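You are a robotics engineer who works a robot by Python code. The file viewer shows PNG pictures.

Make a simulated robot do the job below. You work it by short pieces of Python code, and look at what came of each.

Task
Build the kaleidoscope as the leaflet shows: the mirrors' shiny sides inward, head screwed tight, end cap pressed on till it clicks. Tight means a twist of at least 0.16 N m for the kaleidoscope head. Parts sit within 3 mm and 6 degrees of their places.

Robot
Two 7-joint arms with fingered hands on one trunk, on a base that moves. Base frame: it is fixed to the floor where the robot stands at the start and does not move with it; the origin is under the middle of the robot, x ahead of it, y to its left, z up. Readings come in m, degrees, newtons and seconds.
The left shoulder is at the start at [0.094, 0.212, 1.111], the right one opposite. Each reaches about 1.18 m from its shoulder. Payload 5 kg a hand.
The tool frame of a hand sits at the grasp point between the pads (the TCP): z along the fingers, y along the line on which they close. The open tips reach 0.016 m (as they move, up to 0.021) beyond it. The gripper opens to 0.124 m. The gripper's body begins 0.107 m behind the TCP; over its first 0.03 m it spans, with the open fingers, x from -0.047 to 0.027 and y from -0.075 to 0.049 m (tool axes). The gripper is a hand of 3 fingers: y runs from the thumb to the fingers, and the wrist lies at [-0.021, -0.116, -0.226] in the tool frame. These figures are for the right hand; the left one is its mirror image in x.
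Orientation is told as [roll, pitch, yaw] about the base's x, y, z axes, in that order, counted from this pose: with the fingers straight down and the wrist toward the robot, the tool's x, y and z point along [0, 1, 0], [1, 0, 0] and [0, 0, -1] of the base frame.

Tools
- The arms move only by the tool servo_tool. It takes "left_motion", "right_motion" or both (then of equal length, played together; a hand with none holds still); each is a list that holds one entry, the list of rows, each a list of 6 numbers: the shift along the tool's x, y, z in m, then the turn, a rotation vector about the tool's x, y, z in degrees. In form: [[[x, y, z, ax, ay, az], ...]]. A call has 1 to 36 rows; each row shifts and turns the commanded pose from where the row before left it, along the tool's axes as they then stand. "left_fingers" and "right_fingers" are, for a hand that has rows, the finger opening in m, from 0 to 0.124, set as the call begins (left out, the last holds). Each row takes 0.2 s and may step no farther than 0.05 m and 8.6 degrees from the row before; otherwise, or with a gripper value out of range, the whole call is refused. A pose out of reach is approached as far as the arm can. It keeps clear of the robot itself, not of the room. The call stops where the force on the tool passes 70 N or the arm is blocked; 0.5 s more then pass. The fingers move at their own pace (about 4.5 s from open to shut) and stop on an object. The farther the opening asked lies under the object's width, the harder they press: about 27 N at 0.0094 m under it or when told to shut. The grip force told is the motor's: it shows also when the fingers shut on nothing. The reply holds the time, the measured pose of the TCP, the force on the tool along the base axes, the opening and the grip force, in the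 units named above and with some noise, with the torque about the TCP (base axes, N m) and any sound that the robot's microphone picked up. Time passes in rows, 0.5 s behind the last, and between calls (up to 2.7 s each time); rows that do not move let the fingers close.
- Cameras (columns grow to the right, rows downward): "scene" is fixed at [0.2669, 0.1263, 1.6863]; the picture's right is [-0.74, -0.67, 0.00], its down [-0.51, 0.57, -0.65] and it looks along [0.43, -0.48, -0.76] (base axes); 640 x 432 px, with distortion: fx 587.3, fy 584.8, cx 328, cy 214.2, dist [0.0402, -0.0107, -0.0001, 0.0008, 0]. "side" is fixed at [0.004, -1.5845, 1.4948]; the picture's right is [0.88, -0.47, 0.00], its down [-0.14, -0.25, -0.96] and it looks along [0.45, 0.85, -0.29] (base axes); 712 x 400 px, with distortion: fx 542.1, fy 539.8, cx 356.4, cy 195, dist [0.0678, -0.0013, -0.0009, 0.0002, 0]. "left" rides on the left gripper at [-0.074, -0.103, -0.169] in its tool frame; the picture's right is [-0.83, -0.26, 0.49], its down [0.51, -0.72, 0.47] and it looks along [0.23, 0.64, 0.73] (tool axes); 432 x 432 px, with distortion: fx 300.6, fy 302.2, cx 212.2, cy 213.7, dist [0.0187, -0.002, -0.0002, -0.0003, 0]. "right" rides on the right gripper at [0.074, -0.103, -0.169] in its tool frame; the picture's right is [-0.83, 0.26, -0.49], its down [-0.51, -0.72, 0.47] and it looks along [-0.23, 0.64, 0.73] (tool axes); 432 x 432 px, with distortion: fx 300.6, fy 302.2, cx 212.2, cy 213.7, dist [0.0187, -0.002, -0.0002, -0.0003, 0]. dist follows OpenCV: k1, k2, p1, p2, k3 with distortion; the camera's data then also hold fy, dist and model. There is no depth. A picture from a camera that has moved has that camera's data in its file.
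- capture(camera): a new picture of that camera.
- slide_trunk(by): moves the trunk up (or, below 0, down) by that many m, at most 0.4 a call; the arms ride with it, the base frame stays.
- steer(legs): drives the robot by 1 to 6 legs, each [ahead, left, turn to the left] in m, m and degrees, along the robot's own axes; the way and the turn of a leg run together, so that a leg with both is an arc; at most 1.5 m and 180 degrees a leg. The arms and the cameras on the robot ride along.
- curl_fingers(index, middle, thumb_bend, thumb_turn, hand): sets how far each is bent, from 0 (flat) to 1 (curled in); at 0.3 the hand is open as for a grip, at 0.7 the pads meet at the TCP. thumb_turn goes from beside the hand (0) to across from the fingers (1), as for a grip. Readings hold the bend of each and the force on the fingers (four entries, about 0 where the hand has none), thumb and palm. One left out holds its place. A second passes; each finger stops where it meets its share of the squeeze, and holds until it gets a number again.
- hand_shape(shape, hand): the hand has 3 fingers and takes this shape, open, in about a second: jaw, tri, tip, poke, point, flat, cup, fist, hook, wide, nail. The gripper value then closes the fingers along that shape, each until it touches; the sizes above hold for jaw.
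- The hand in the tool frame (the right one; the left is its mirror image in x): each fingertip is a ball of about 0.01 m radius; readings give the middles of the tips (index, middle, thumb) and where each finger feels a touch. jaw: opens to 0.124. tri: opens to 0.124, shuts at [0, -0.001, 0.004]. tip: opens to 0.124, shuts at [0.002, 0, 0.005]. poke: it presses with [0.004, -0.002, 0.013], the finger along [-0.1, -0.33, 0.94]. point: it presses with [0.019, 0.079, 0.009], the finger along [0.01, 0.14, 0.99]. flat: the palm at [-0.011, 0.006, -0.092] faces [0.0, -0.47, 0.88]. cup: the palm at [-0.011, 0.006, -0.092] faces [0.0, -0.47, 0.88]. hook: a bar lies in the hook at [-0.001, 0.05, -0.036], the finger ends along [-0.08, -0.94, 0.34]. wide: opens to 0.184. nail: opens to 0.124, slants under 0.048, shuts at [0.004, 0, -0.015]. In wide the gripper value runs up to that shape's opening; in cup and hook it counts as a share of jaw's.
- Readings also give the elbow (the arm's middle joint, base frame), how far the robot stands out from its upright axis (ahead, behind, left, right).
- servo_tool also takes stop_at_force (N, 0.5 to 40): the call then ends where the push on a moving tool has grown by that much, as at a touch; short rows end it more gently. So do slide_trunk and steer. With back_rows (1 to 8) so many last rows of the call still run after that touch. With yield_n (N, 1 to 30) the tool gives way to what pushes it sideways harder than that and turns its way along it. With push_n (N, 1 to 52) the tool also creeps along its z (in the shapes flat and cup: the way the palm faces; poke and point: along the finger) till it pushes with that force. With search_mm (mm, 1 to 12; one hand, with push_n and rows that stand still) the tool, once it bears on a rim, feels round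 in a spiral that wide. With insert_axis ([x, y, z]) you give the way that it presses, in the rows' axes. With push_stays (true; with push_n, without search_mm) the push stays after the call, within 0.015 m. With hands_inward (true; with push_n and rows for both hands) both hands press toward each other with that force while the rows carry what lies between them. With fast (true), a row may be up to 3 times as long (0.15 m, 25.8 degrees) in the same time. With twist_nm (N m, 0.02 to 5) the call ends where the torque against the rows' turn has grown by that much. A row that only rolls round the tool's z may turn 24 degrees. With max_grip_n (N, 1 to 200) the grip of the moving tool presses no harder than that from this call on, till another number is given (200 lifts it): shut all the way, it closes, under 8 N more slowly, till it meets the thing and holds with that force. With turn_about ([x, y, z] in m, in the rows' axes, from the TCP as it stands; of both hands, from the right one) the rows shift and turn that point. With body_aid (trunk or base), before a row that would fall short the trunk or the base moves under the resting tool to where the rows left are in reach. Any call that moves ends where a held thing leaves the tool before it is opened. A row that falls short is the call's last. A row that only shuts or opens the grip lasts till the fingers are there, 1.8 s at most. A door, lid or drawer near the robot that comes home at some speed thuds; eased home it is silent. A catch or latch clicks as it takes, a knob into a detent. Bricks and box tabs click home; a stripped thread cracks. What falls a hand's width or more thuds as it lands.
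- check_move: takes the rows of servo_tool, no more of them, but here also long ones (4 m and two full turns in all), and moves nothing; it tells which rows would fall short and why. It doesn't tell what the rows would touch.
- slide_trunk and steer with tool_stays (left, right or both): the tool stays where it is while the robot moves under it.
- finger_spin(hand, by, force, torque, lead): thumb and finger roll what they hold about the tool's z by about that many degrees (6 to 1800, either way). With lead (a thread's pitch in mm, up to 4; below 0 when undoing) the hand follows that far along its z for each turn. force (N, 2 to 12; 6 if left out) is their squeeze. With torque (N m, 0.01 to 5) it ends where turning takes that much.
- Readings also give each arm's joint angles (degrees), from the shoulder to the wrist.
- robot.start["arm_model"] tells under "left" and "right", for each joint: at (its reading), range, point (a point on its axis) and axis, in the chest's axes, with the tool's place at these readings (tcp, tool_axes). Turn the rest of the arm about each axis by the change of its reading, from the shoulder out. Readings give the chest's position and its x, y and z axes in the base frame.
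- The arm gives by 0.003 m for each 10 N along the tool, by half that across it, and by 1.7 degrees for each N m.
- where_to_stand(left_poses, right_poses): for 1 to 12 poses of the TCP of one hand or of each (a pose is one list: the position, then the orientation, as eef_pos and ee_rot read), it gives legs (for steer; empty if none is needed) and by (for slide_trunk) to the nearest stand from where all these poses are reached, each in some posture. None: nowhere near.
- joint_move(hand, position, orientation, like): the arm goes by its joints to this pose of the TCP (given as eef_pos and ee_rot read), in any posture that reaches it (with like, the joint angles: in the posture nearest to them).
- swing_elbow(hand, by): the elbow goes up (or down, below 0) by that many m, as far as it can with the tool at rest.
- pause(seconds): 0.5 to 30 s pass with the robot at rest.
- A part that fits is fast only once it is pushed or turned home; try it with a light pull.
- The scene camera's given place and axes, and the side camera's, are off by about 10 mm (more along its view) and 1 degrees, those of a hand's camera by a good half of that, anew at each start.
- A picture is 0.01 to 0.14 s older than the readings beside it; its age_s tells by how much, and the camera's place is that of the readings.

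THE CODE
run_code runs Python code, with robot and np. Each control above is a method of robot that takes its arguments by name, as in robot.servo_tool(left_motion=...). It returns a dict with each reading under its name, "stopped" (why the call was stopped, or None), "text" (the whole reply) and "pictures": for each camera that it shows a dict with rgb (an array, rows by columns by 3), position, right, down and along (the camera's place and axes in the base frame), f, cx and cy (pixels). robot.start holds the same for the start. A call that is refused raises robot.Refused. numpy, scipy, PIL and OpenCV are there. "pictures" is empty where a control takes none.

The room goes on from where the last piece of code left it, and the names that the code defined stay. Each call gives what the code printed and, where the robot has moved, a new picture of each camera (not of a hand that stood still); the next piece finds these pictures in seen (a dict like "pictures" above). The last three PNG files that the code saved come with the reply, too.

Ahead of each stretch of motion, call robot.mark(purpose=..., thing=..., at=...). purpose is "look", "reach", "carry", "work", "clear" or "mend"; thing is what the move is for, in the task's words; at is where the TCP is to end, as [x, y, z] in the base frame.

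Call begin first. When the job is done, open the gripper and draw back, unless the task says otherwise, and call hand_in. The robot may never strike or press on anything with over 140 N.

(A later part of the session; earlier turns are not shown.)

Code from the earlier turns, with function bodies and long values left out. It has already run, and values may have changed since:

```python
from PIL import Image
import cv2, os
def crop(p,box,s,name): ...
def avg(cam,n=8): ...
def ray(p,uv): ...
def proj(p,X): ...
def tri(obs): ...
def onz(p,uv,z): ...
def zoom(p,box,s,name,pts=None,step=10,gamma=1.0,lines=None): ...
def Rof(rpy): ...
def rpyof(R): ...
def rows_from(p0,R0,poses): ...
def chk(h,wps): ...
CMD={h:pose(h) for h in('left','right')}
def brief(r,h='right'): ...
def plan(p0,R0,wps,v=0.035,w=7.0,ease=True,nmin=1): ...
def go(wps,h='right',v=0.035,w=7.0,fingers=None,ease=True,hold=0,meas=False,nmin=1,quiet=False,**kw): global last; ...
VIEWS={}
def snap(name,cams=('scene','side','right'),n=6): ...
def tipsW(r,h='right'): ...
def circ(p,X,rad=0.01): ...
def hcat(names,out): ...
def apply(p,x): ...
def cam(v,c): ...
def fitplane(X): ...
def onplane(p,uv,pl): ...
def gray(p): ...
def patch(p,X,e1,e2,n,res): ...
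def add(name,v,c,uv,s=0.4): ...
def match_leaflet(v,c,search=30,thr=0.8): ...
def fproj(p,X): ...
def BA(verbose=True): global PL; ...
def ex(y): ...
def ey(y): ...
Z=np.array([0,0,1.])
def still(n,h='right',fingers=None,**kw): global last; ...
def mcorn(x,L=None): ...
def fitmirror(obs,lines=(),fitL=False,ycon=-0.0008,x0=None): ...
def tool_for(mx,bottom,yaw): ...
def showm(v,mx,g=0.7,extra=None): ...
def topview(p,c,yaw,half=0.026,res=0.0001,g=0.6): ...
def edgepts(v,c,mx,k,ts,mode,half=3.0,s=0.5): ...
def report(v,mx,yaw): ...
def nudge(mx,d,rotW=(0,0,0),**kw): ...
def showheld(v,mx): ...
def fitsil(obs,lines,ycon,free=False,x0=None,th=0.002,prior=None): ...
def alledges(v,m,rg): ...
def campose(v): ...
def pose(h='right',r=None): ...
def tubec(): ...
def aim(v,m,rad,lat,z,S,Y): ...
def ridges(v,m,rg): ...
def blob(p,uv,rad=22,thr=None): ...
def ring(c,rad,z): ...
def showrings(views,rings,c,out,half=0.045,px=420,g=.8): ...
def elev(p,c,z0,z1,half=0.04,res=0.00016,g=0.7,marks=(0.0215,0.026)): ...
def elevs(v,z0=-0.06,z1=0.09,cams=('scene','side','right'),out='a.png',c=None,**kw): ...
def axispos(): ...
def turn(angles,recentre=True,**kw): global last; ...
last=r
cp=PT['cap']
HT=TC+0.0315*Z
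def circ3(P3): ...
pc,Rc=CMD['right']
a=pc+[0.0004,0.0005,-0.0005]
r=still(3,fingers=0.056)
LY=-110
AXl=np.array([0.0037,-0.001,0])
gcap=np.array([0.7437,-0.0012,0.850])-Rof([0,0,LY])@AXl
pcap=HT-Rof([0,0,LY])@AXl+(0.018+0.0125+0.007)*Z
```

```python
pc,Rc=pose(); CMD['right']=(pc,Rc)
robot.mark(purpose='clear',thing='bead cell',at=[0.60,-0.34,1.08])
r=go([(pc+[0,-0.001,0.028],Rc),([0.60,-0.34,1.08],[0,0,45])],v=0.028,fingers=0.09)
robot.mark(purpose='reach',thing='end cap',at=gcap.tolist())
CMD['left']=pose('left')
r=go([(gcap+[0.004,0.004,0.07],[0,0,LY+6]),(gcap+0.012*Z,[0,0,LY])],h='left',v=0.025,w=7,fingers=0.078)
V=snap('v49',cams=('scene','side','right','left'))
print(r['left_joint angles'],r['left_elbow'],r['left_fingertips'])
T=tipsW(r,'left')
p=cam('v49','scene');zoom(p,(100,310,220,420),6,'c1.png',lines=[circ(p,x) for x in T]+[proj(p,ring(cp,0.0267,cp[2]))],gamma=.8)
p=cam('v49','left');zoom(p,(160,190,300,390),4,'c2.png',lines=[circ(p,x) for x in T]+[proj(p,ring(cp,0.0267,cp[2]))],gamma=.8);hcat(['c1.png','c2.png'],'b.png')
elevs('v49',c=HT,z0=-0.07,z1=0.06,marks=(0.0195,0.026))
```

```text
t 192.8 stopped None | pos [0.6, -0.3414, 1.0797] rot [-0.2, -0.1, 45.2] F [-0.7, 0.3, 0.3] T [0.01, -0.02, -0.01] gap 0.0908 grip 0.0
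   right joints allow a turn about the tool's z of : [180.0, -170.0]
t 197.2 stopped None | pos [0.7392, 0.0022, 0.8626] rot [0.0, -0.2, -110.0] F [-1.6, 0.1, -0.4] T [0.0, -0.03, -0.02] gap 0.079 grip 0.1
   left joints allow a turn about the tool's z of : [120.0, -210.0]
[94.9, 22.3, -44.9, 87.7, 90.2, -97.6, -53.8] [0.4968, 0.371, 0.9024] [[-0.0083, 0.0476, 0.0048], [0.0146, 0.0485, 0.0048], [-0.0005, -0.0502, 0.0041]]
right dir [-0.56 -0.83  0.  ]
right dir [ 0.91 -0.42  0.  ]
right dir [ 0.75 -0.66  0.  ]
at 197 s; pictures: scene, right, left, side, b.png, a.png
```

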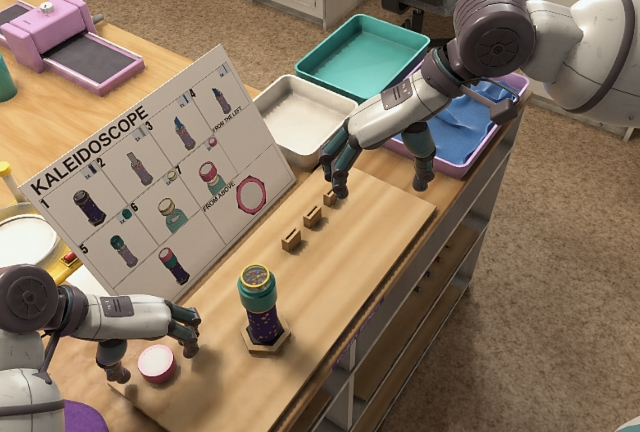

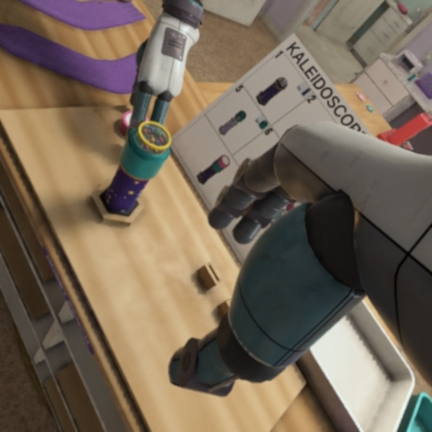

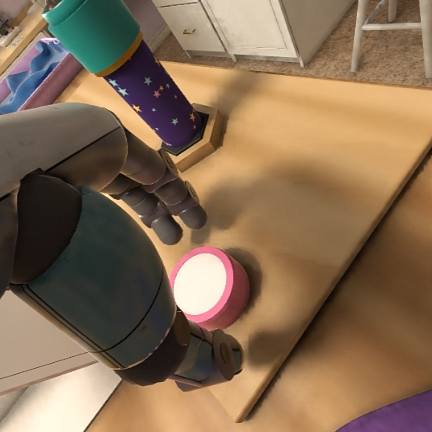

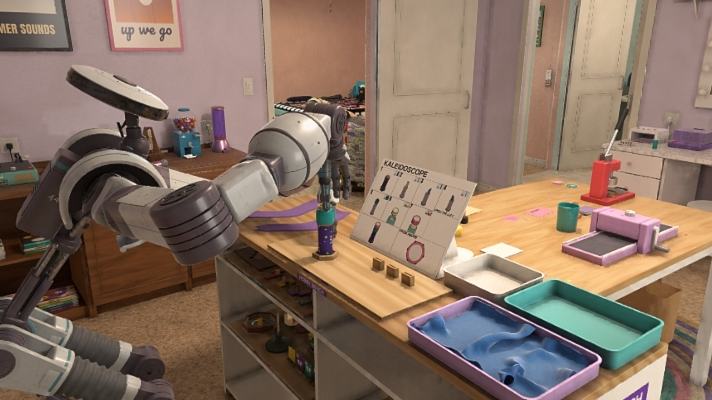

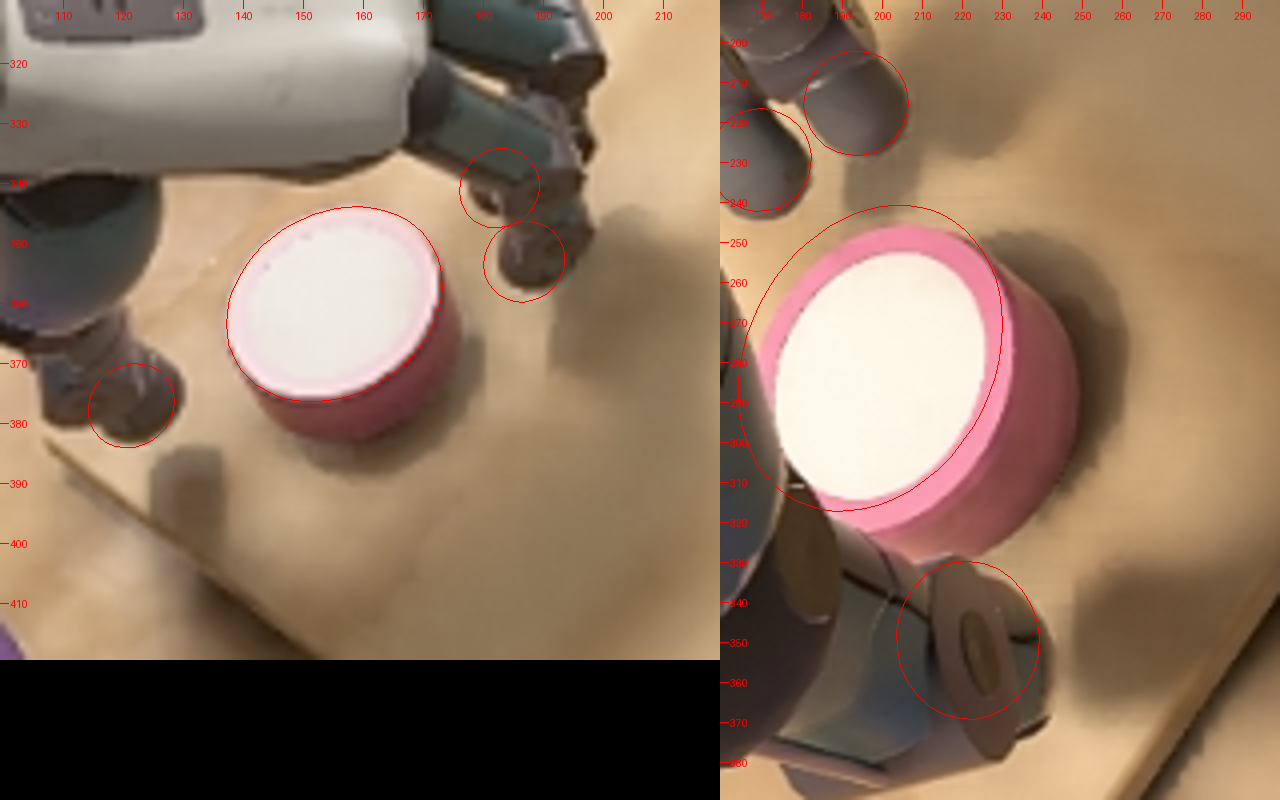

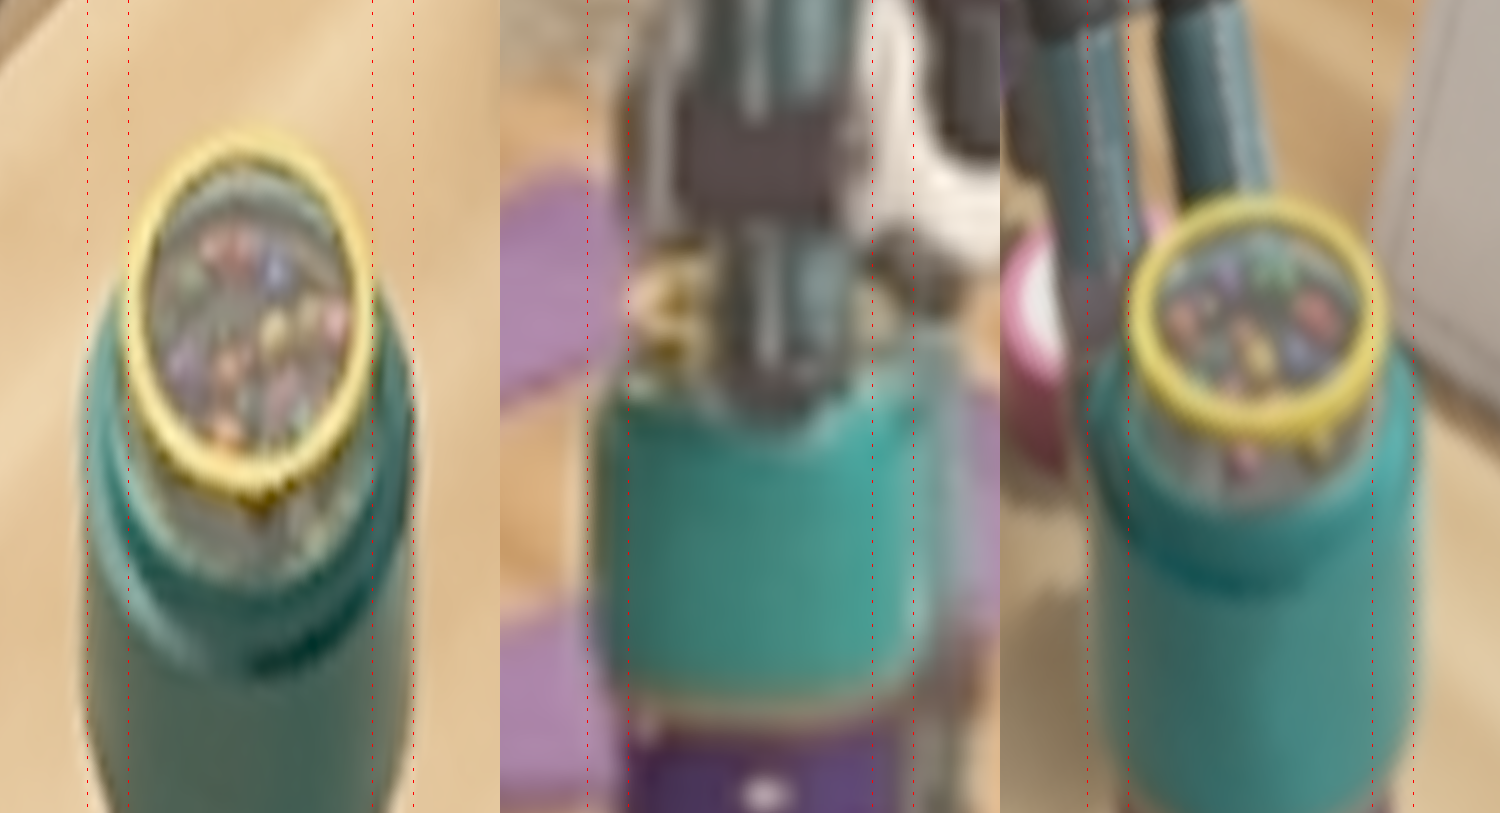

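```python
p=cam('v14','right')
for uv in[(37,36),(220,98),(10,400)]: print(onz(p,uv,0.822))
for c in('scene','side','right','left'): print(c,proj(cam('v49',c),last['left_elbow']))
print(last['text'])
```

```text
[0.4634 0.466  0.822 ]
[0.9297 0.5377 0.822 ]
[ 0.5532 -0.1977  0.822 ]
scene [[-23.4145 768.3972]]
side [[225.1566 198.7544]]
right [[-86.7822 -99.5269]]
left [[-714.3215  135.2534]]
t: 197.2
left_eef_pos: [0.7392, 0.0022, 0.8626]
left_ee_rot: [0.0, -0.2, -110.0]
left_contact_force: [-1.6, 0.1, -0.4]
left_ft_torque: [0.0, -0.03, -0.02]
left_finger_gap: 0.079
left_grasp_force: 0.1
left_shape: jaw
left_bend: [0.45, 0.45, 0.44, 0.99]
left_finger forces: [0.0, 0.1, 0.0, 0.0, 0.1, 0.0]
left_fingertips: [[-0.0083, 0.0476, 0.0048], [0.0146, 0.0485, 0.0048], [-0.0005, -0.0502, 0.0041]]
left_joint angles: [94.9, 22.3, -44.9, 87.7, 90.2, -97.6, -53.8]
left_elbow: [0.4968, 0.371, 0.9024]
right_eef_pos: [0.5998, -0.3414, 1.0798]
right_ee_rot: [-0.2, 0.0, 45.2]
right_contact_force: [-0.3, 0.7, -0.2]
right_ft_torque: [0.02, 0.04, -0.01]
right_finger_gap: 0.0908
right_grasp_force: 0.1
right_shape: jaw
right_bend: [0.41, 0.41, 0.41, 0.99]
right_finger forces: [0.1, 0.0, 0.1, 0.1, 0.0, 0.1]
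right_fingertips: [[0.0093, 0.0541, 0.0045], [-0.0157, 0.0533, 0.0051], [0.0002, -0.0561, 0.004]]
right_joint angles: [-1.4, 100.4, 57.7, 118.7, 111.6, -67.0, -7.0]
right_elbow: [0.1811, -0.676, 1.1903]
left joints allow a turn about the tool's z of: [120.0, -210.0]
trunk travel left (down, up): [-0.297, 0.266]
robot x, y, heading: [-0.0003, -0.0022, -0.0]
stands out: [0.861, 0.294, 0.465, 0.762]
chest position: [0.0786, -0.0012, 1.1197]
chest axes: [[0.8183, 0.0, -0.5748], [0.0, 1.0, 0.0], [0.5748, 0.0, 0.8183]]
at 197 s; pictures: none, as the robot has not moved
```

```python
r=robot.swing_elbow(hand='left',by=0.09); last=r; brief(r,'left'); print(r['left_elbow'],r['left_joint angles'],r['chest position'])
```

```text
t 198.4 stopped None | pos [0.7392, 0.0021, 0.8625] rot [0.0, -0.1, -109.9] F [-0.1, -0.9, 0.7] T [0.02, -0.01, 0.0] gap 0.079 grip 0.1
[0.5089, 0.419, 0.9828] [106.3, 29.7, -64.1, 87.7, 103.4, -84.1, -55.4] [0.0781, -0.0005, 1.1202]
at 198 s; pictures: scene, side
```

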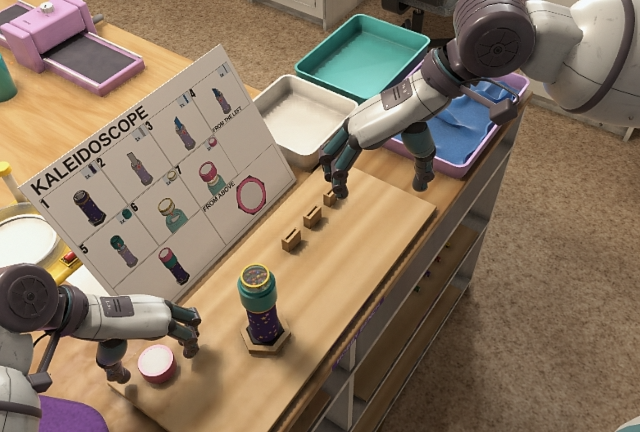

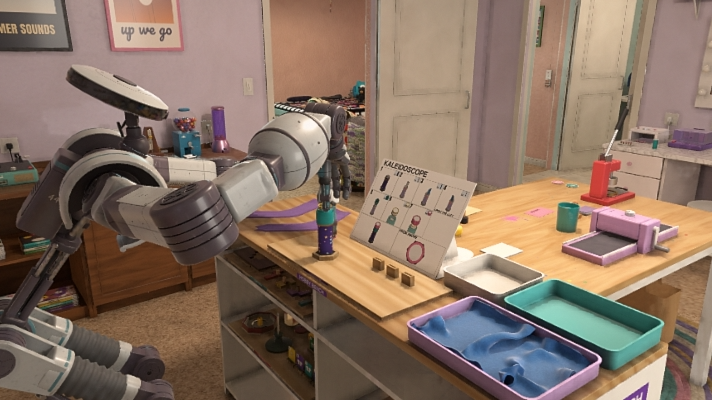

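```python
LO=np.array([0.0003,0.0026,0])
r=go([(gcap+LO,[0,0,LY])],h='left',v=0.004,ease=False,stop_at_force=3,hold=1)
print(r['left_elbow'],r['left_finger forces'])
r=still(5,h='left',fingers=0.0,max_grip_n=14)
if r['left_finger forces'][4]<9: r=still(3,h='left')
print(circ3(r['left_touch']),r['left_elbow'])
V=snap('v50',cams=('scene','left'),n=3)
```

```text
t 199.7 stopped None | pos [0.7388, 0.004, 0.8514] rot [0.1, -0.2, -109.9] F [0.3, 0.1, 0.2] T [-0.03, 0.02, -0.01] gap 0.079 grip 0.2
   left joints allow a turn about the tool's z of : [120.0, -210.0]
[0.5058, 0.4228, 0.979] [0.0, 0.1, 0.1, 0.0, 0.0, 0.0]
t 202.4 stopped None | pos [0.7387, 0.0038, 0.8517] rot [0.1, -0.2, -109.9] F [-0.5, -0.2, 0.8] T [-0.01, 0.0, -0.04] gap 0.042 grip 14.1
   left_mean force : [-0.09, -0.09, 0.24]
   left_touch : [[-0.0076, 0.0211, 0.0045], [0.0123, 0.0236, 0.0045], [0.0, -0.0275, 0.0044]]
   right_mean force : [-0.05, -0.13, -0.12]
   left joints allow a turn about the tool's z of : [120.0, -210.0]
[[-0.0092, 0.0284, 0.0054], [0.0161, 0.03, 0.0057], [0.0006, -0.036, 0.0036]] [8.4, 5.4, 0.0, 0.0, 14.5, 0.1]
(array([ 0.0054, -0.0018]), np.float64(0.026291693107106696)) [0.5058, 0.4228, 0.979]
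at 202 s; pictures: scene, left, side
```

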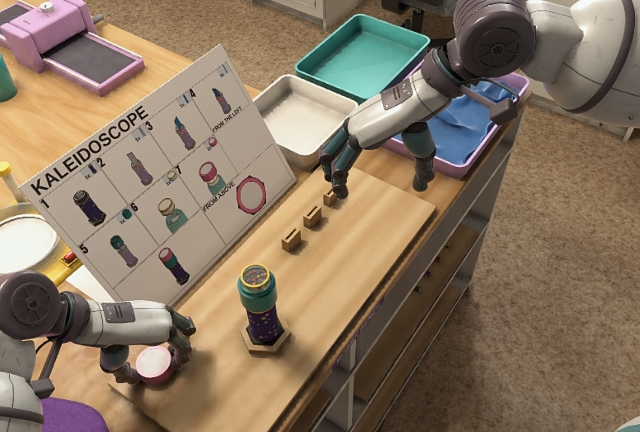

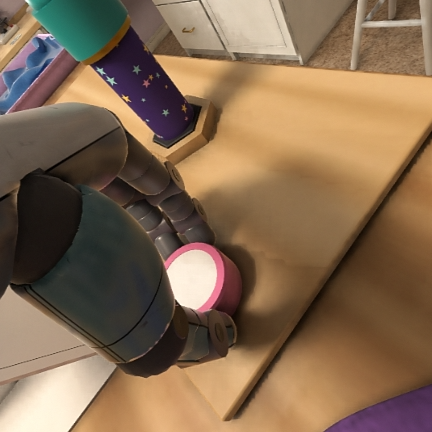

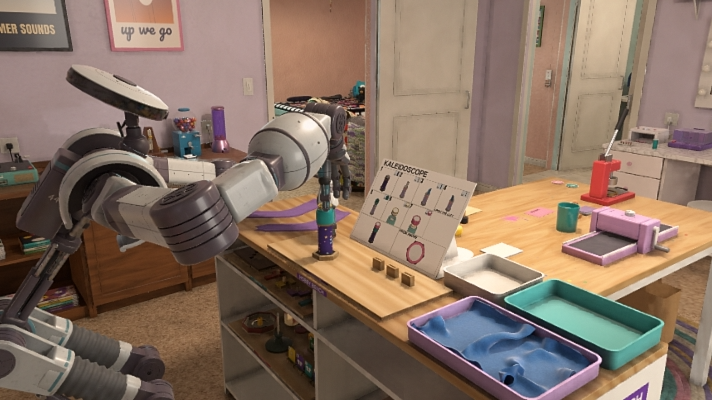

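```python
def capblob(p,uv,rad=30,f=0.9):
    rgb=p['rgb']; u,v=int(uv[0]),int(uv[1]); w=rgb[v-rad:v+rad,u-rad:u+rad]; g=w[...,2]
    t=g[rad,rad]*f; n,lab=cv2.connectedComponents(np.uint8(g>t)); yy,xx=np.nonzero(lab==lab[rad,rad]); return (xx.mean()+u-rad,yy.mean()+v-rad),len(xx)
zoom(VIEWS['v50']['scene'],(120,330,195,400),8,'c.png',lines=[proj(cam('v50','scene'),ring(cp,0.0267,cp[2]))])
AXl=np.array([0.0045,-0.0018,0])
pcap=HT-Rof([0,0,LY])@AXl+[0,0.0012,0.0197+0.0125+0.007]
robot.mark(purpose='carry',thing='end cap',at=(pcap-0.022*Z).tolist())
g=CMD['left'][0]
r=go([(g+0.04*Z,[0,0,LY]),(g*[1,1,0]+[-0.012,-0.022,0.995],[0,0,LY]),(pcap+[0.04,0.075,0.012],[0,0,LY]),(pcap,[0,0,LY])],h='left',v=0.02,hold=2)
print(r['left_fingertips'],r['left_finger forces'],r['left_elbow'],CMD['left'][0])
V=snap('v51',cams=('scene','side','right','left'))
elevs('v51',c=HT,z0=-0.07,z1=0.08,marks=(0.026,),cams=('scene','right','left'))
zoom(VIEWS['v50']['left'],(150,225,260,335),6,'c1.png');zoom(V['left'],(150,225,260,335),6,'c2.png');hcat(['c1.png','c2.png'],'b.png')
```

```text
t 206.5 stopped None | pos [0.6554, -0.1495, 1.0287] rot [0.1, -0.1, -109.9] F [-0.3, -0.2, -0.1] T [0.01, 0.03, 0.0] gap 0.042 grip 14.0
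   left_mean force : [0.18, -0.09, -0.15]
   left_touch : [[-0.0073, 0.0213, 0.0048], [0.0125, 0.0245, 0.0048], [0.0, -0.029, 0.0037]]
   right_mean force : [0.08, -0.11, -0.32]
   left joints allow a turn about the tool's z of : [130.0, -220.0]
[[-0.0092, 0.0284, 0.0054], [0.0161, 0.03, 0.0057], [0.0006, -0.036, 0.0036]] [8.4, 5.3, 0.0, 0.1, 14.6, 0.0] [0.5597, 0.3282, 1.0742] [ 0.6572 -0.1501  1.028 ]
right dir [-0.56 -0.83  0.  ]
right dir [ 0.75 -0.66  0.  ]
right dir [-0.95 -0.31  0.  ]
at 207 s; pictures: scene, left, side, c.png, a.png, b.png
```

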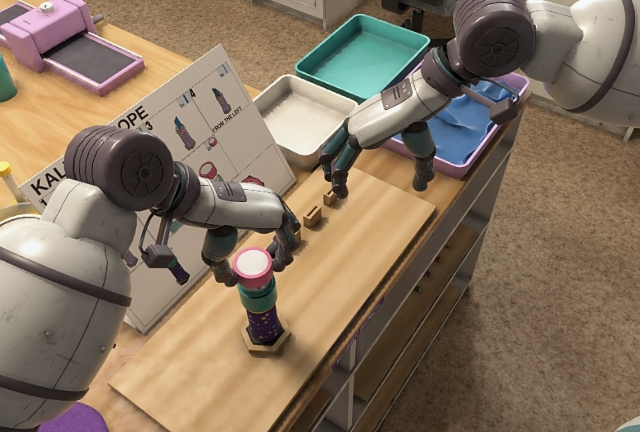

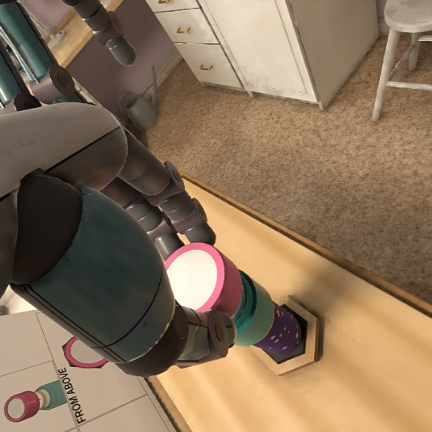

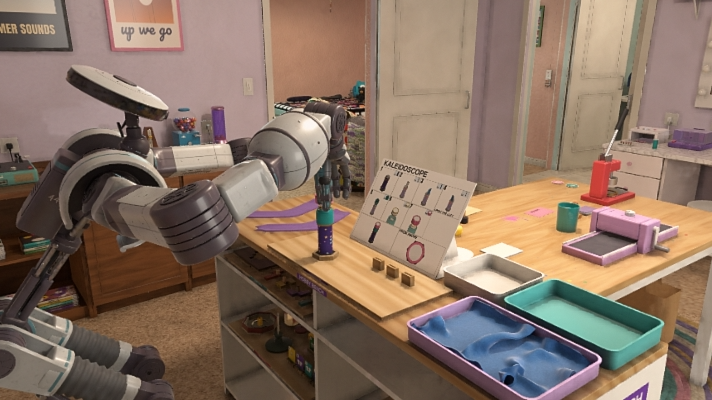

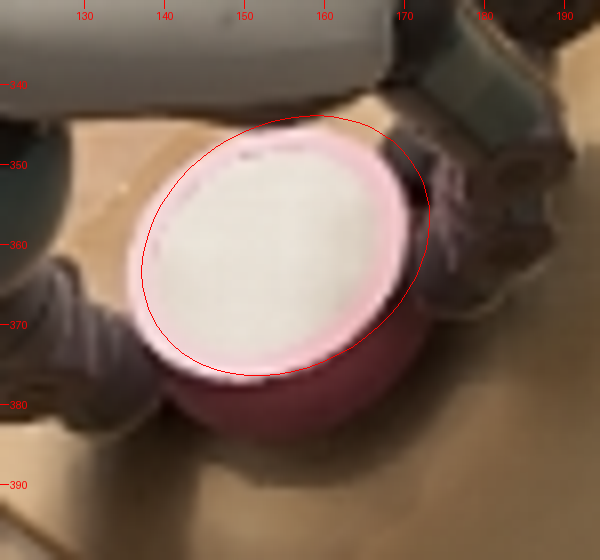

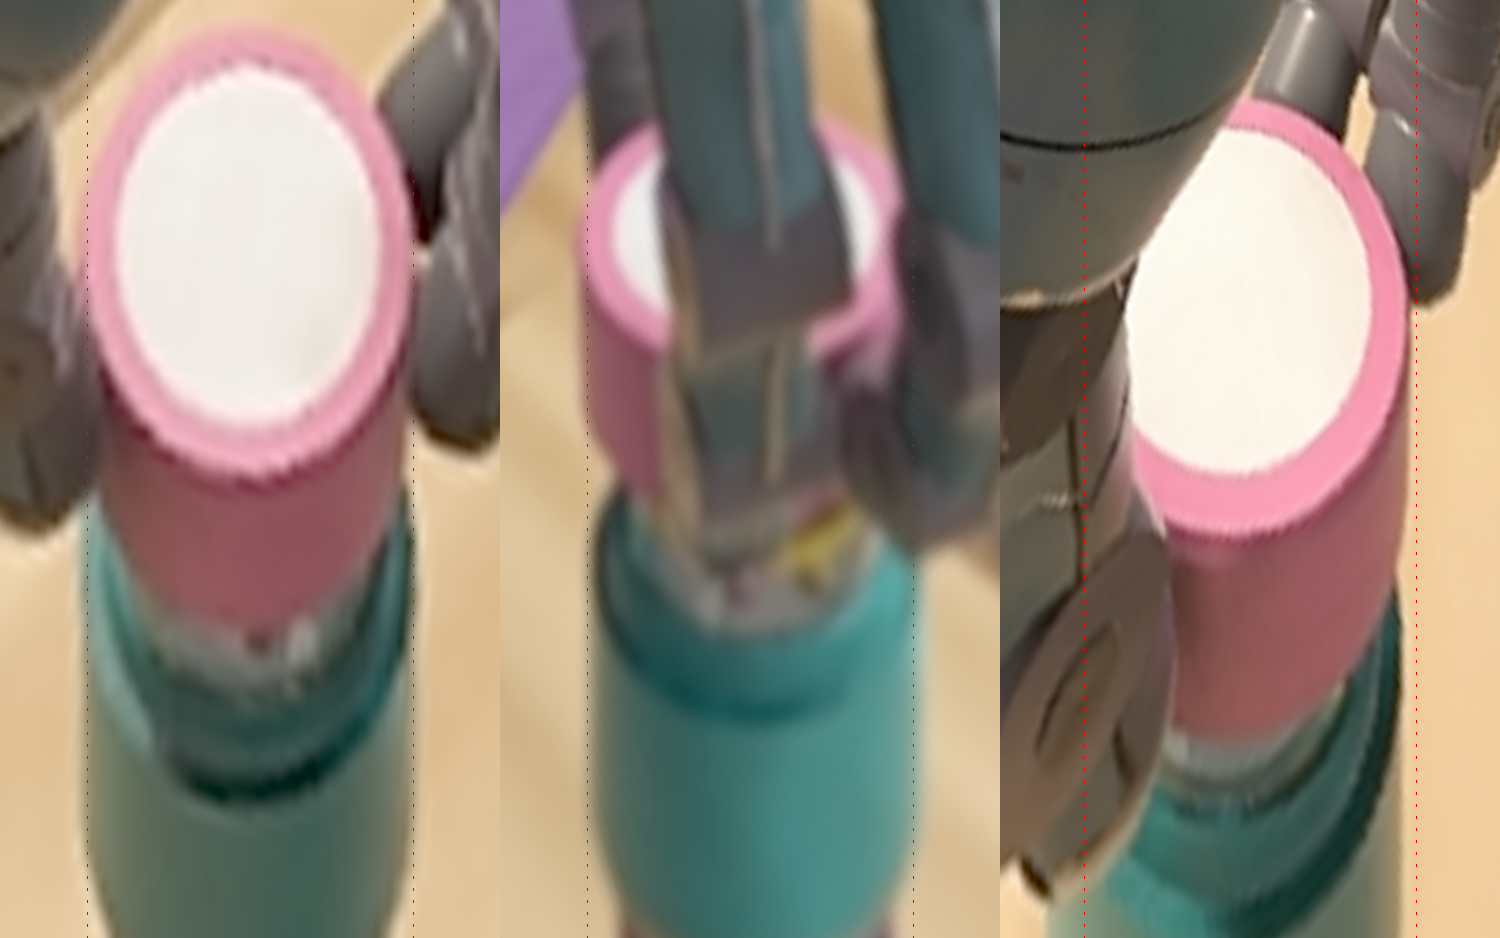

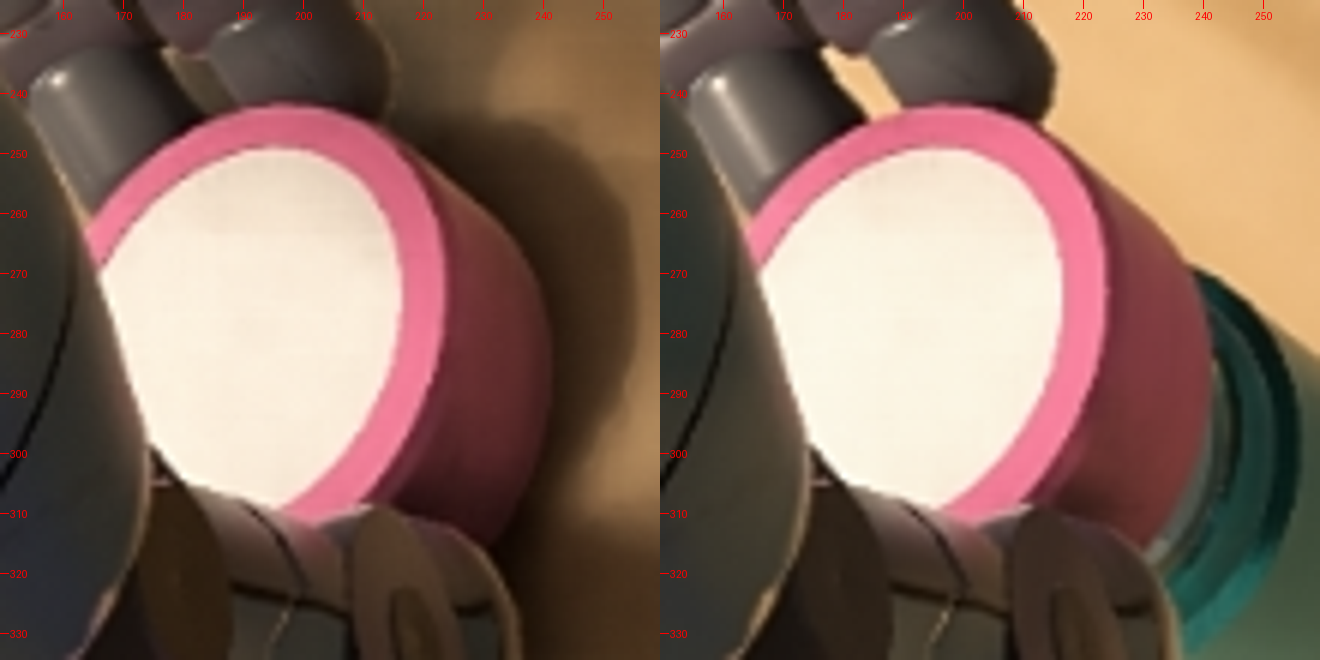

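```python
pc,Rc=CMD['left']
a=pc+[0.0005,-0.0012,-0.005]
r=go([(a,Rc),(a-0.0105*Z,Rc)],h='left',v=0.004,stop_at_force=3,hold=2)
print(CMD['left'][0])
V=snap('v52',cams=('scene','right','left'))
elevs('v52',c=HT,z0=-0.07,z1=0.07,marks=(0.026,),cams=('scene','right','left'))
```

```text
t 208.3 stopped None | pos [0.6559, -0.1499, 1.0129] rot [0.1, -0.2, -109.9] F [0.8, -0.5, 0.4] T [0.0, 0.04, -0.01] gap 0.0426 grip 13.7
   left_mean force : [-0.49, 0.01, -0.03]
   left_touch : [[-0.0052, 0.0217, 0.0046], [0.0134, 0.0231, 0.0047], [-0.0006, -0.0289, 0.0042]]
   right_mean force : [-0.08, -0.54, 0.14]
   left joints allow a turn about the tool's z of : [130.0, -220.0]
[ 0.6577 -0.1513  1.0125]
right dir [-0.56 -0.83  0.  ]
right dir [ 0.75 -0.66  0.  ]
right dir [-0.95 -0.31  0.  ]
at 208 s; pictures: scene, left, side, a.png
```

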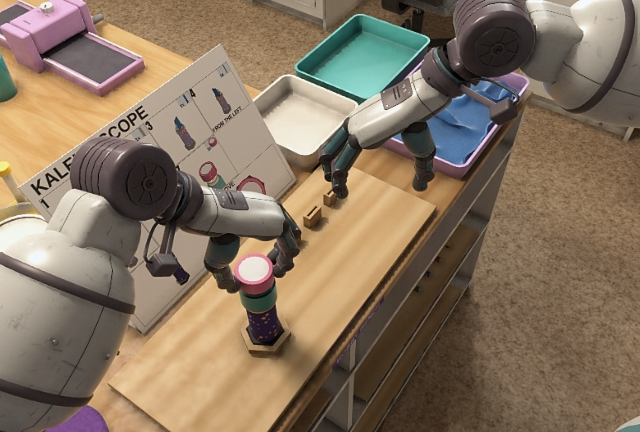

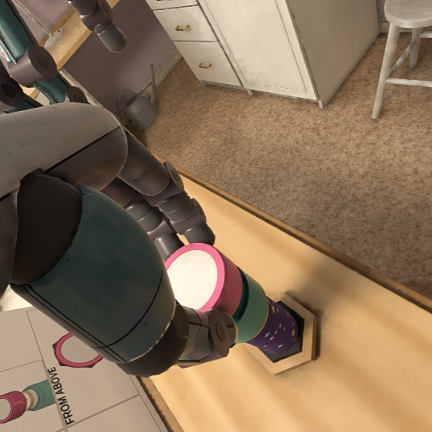

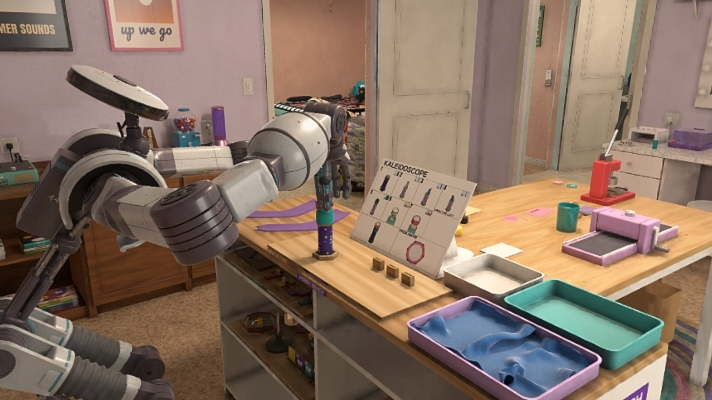

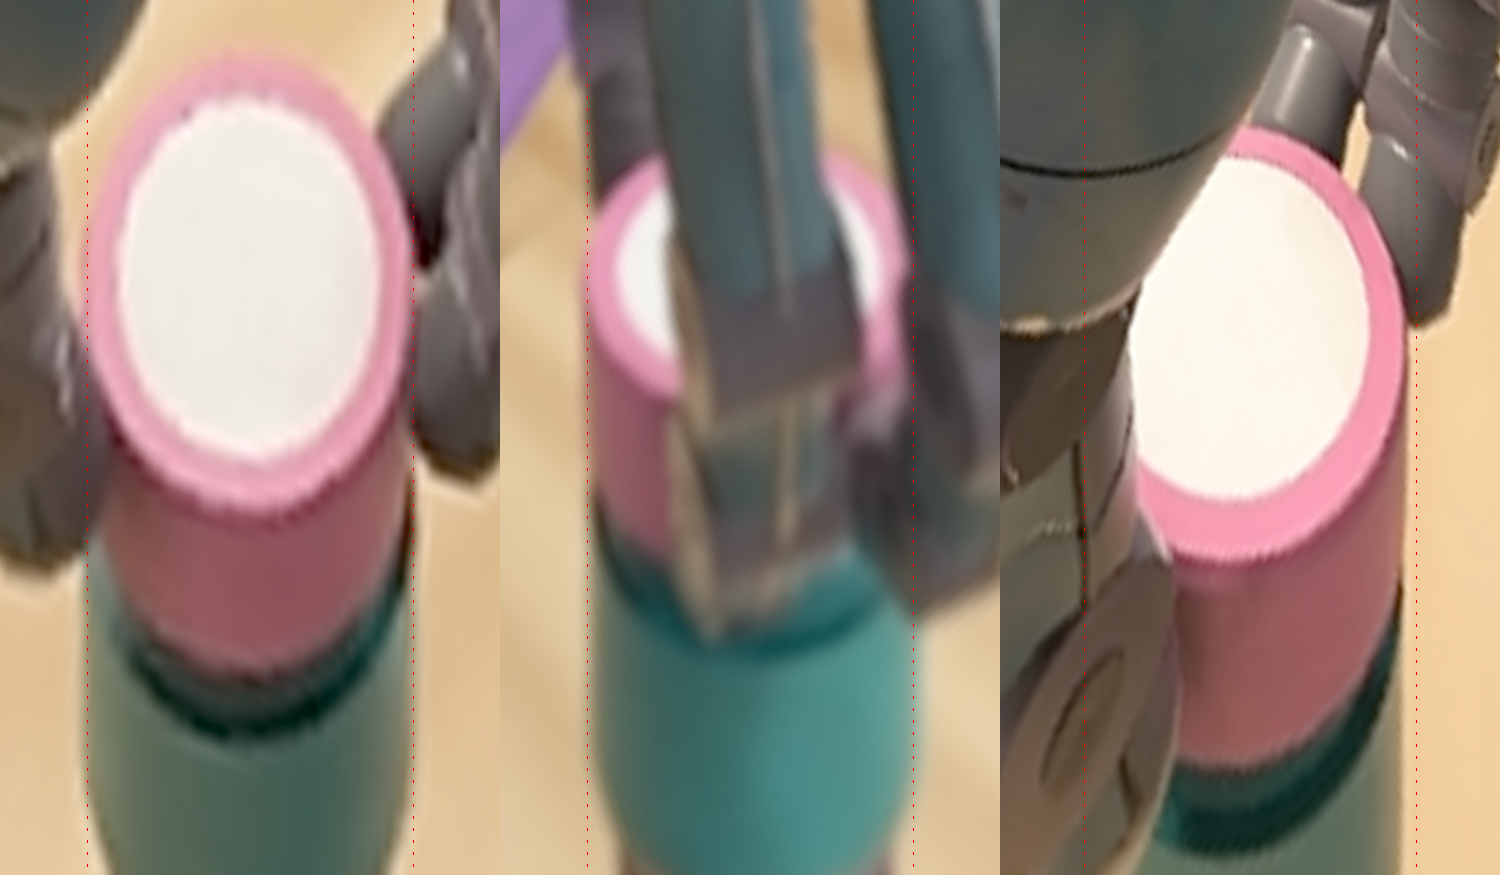

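```python
pc,Rc=CMD['left']
a=pc+[0.0007,-0.0007,-0.001]
r=go([(a,Rc),(a-0.011*Z,Rc)],h='left',v=0.0015,stop_at_force=3.5,ease=False)
print(r['left_finger forces'])
V=snap('v53',cams=('scene','right','left'))
elevs('v53',c=HT,z0=-0.07,z1=0.07,marks=(0.026,),cams=('scene','right','left'))
```

```text
t 210.4 stopped None | pos [0.6581, -0.1515, 1.0008] rot [0.1, -0.2, -109.9] F [0.0, 0.8, 3.8] T [-0.04, 0.02, -0.01] gap 0.0419 grip 14.0
   left_touch : [[-0.0053, 0.0209, 0.0049], [0.0127, 0.0229, 0.0051], [0.0004, -0.0291, 0.0038]]
   left joints allow a turn about the tool's z of : [130.0, -230.0]
[9.7, 6.2, 0.0, 0.1, 15.5, 0.0]
right dir [-0.56 -0.83  0.  ]
right dir [ 0.75 -0.66  0.  ]
right dir [-0.95 -0.31  0.  ]
at 210 s; pictures: scene, left, side, a.png
```

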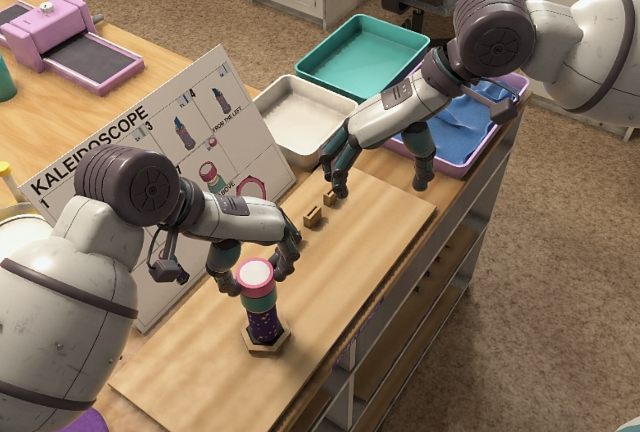

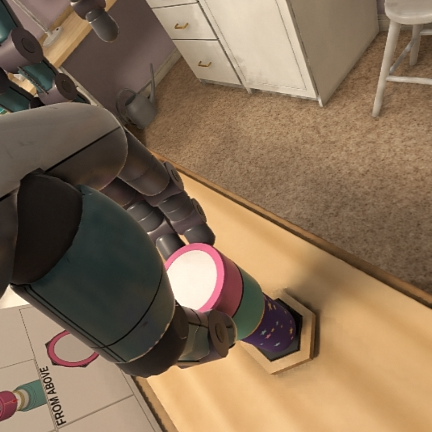

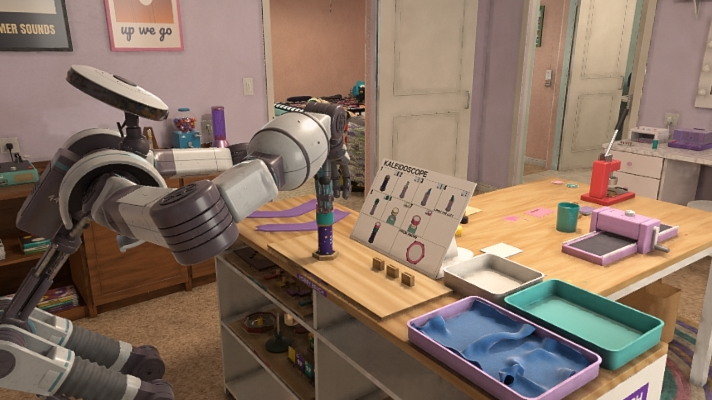

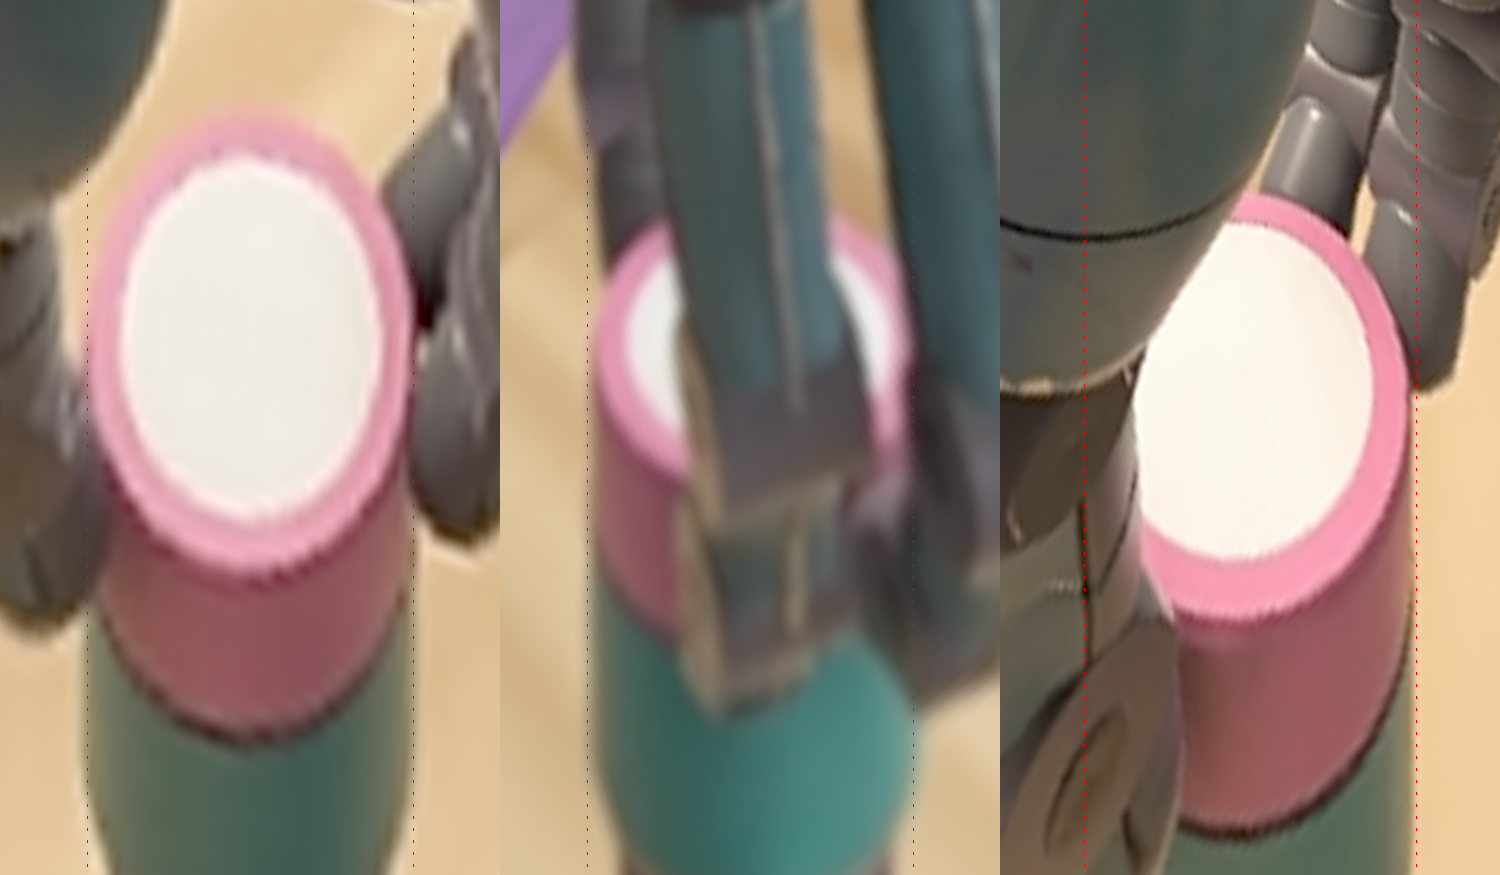

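```python
robot.mark(purpose='work',thing='end cap',at=(CMD['left'][0]-0.002*Z).tolist())
r=still(7,h='left',fingers=0.0,max_grip_n=24,push_n=18)
CMD['left']=pose('left')
print([l for l in r['text'].split('\n') if not l.startswith(('left_','right_','chest','trunk','robot','stands'))])
V=snap('v54',cams=('scene','right','left'))
elevs('v54',c=HT,z0=-0.07,z1=0.07,marks=(0.026,),cams=('scene','right','left'))
```

```text
t 212.0 stopped None | pos [0.6561, -0.1503, 0.9987] rot [0.3, -0.1, -109.8] F [1.2, 0.5, 17.7] T [0.07, -0.05, 0.09] gap 0.043 grip 23.6
   left_mean force : [-0.37, 0.39, 13.54]
   left_touch : [[-0.0068, 0.0211, 0.0041], [0.0128, 0.0231, 0.0043], [0.0001, -0.0291, 0.004]]
   right_mean force : [0.16, 0.05, -0.2]
   left joints allow a turn about the tool's z of : [130.0, -230.0]
   heard : snap
[[-0.0092, 0.0272, 0.0032], [0.0147, 0.0287, 0.0039], [-0.0014, -0.0371, 0.0036]] [14.7, 10.1, 0.1, 0.0, 26.2, 0.0]
['t: 212.0', "left joints allow a turn about the tool's z of: [130.0, -230.0]", 'heard: snap']
right dir [-0.56 -0.83  0.  ]
right dir [ 0.75 -0.67  0.  ]
right dir [-0.95 -0.32  0.  ]
at 212 s; pictures: scene, side, a.png
```

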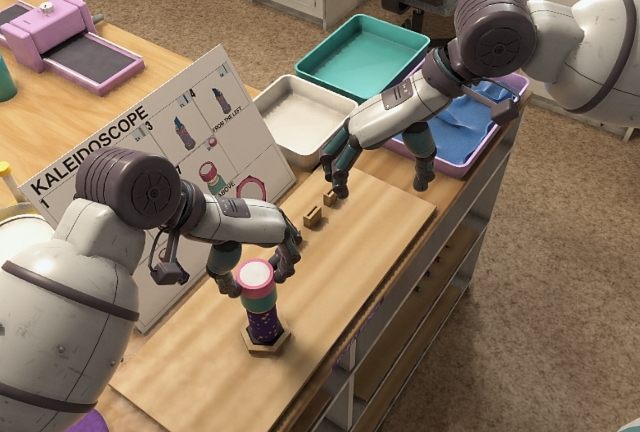

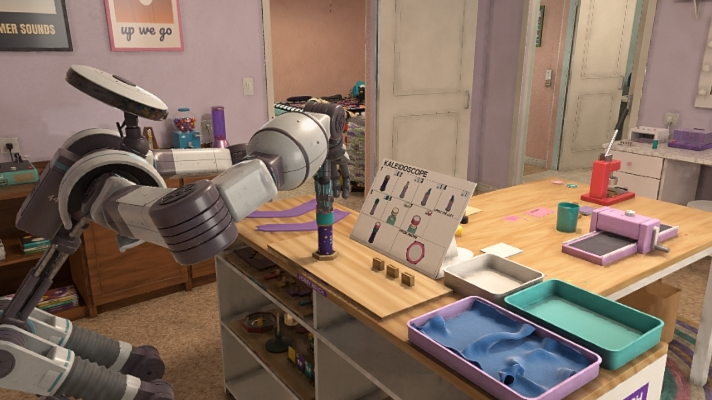

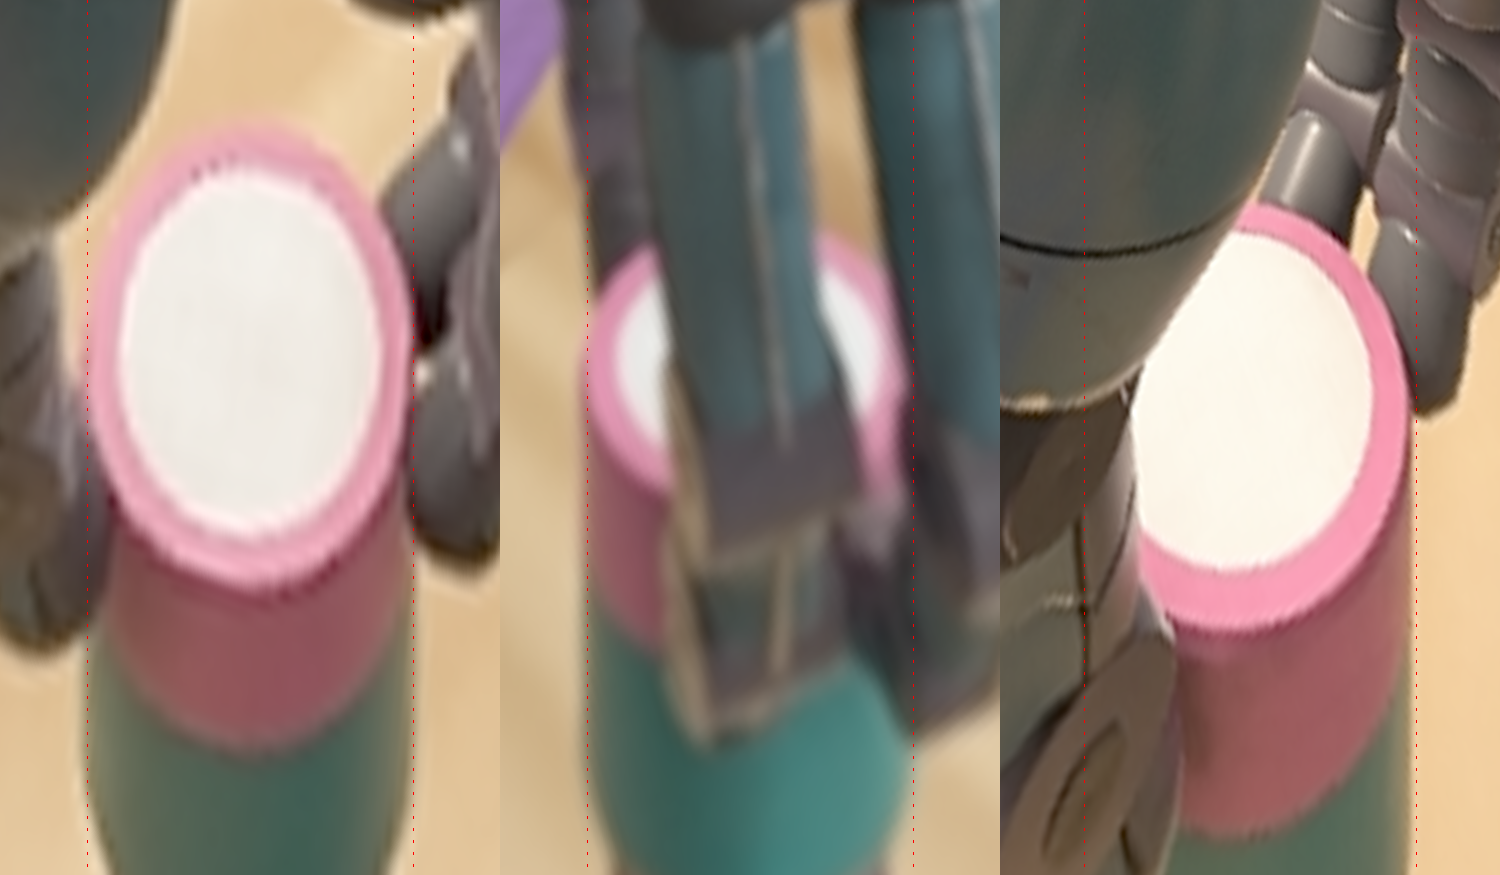

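```python
def dz(d,n=2,hold=2,**kw):
    global last
    r=robot.servo_tool(left_motion=[[[0,0,-d/n,0,0,0]]*n+[[0.]*6]*hold],**kw); last=r; brief(r,'left'); return r
r=dz(0.004,n=3)
if r['left_eef_pos'][2]<1.0015: r=dz(0.003)
V=snap('v55',cams=('scene','side','right','left'))
Image.fromarray(np.hstack([elev(cam(v,c),HT,-0.19,0.05,half=0.045,res=0.00025,marks=()) for c in('side','right') for v in('v51','v55')])).save('a.png')
zoom(V['left'],(180,235,330,385),6,'b.png')
```

```text
t 213.1 stopped None | pos [0.6566, -0.1501, 0.9992] rot [0.2, -0.1, -109.8] F [-0.5, -0.7, 10.5] T [0.04, 0.01, 0.02] gap 0.0429 grip 23.7
   left_mean force : [-0.65, 0.26, 9.74]
   left_touch : [[-0.0065, 0.021, 0.005], [0.0131, 0.0233, 0.0046], [0.0002, -0.0295, 0.0042]]
   right_mean force : [-0.32, 0.2, -0.04]
   left joints allow a turn about the tool's z of : [130.0, -230.0]
t 214.0 stopped None | pos [0.6572, -0.1513, 0.9982] rot [0.1, -0.1, -110.0] F [0.2, 0.2, 6.1] T [0.0, 0.03, 0.03] gap 0.0428 grip 24.0
   left_mean force : [-0.05, 0.46, 5.86]
   left_touch : [[-0.0075, 0.0211, 0.0056], [0.0134, 0.0233, 0.0042], [-0.0006, -0.0295, 0.0034]]
   right_mean force : [-0.45, 0.47, -0.48]
   left joints allow a turn about the tool's z of : [130.0, -230.0]
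right dir [ 0.91 -0.42  0.  ]
right dir [ 0.91 -0.42  0.  ]
right dir [ 0.75 -0.66  0.  ]
right dir [ 0.75 -0.66  0.  ]
at 214 s; pictures: scene, side, a.png, b.png
```

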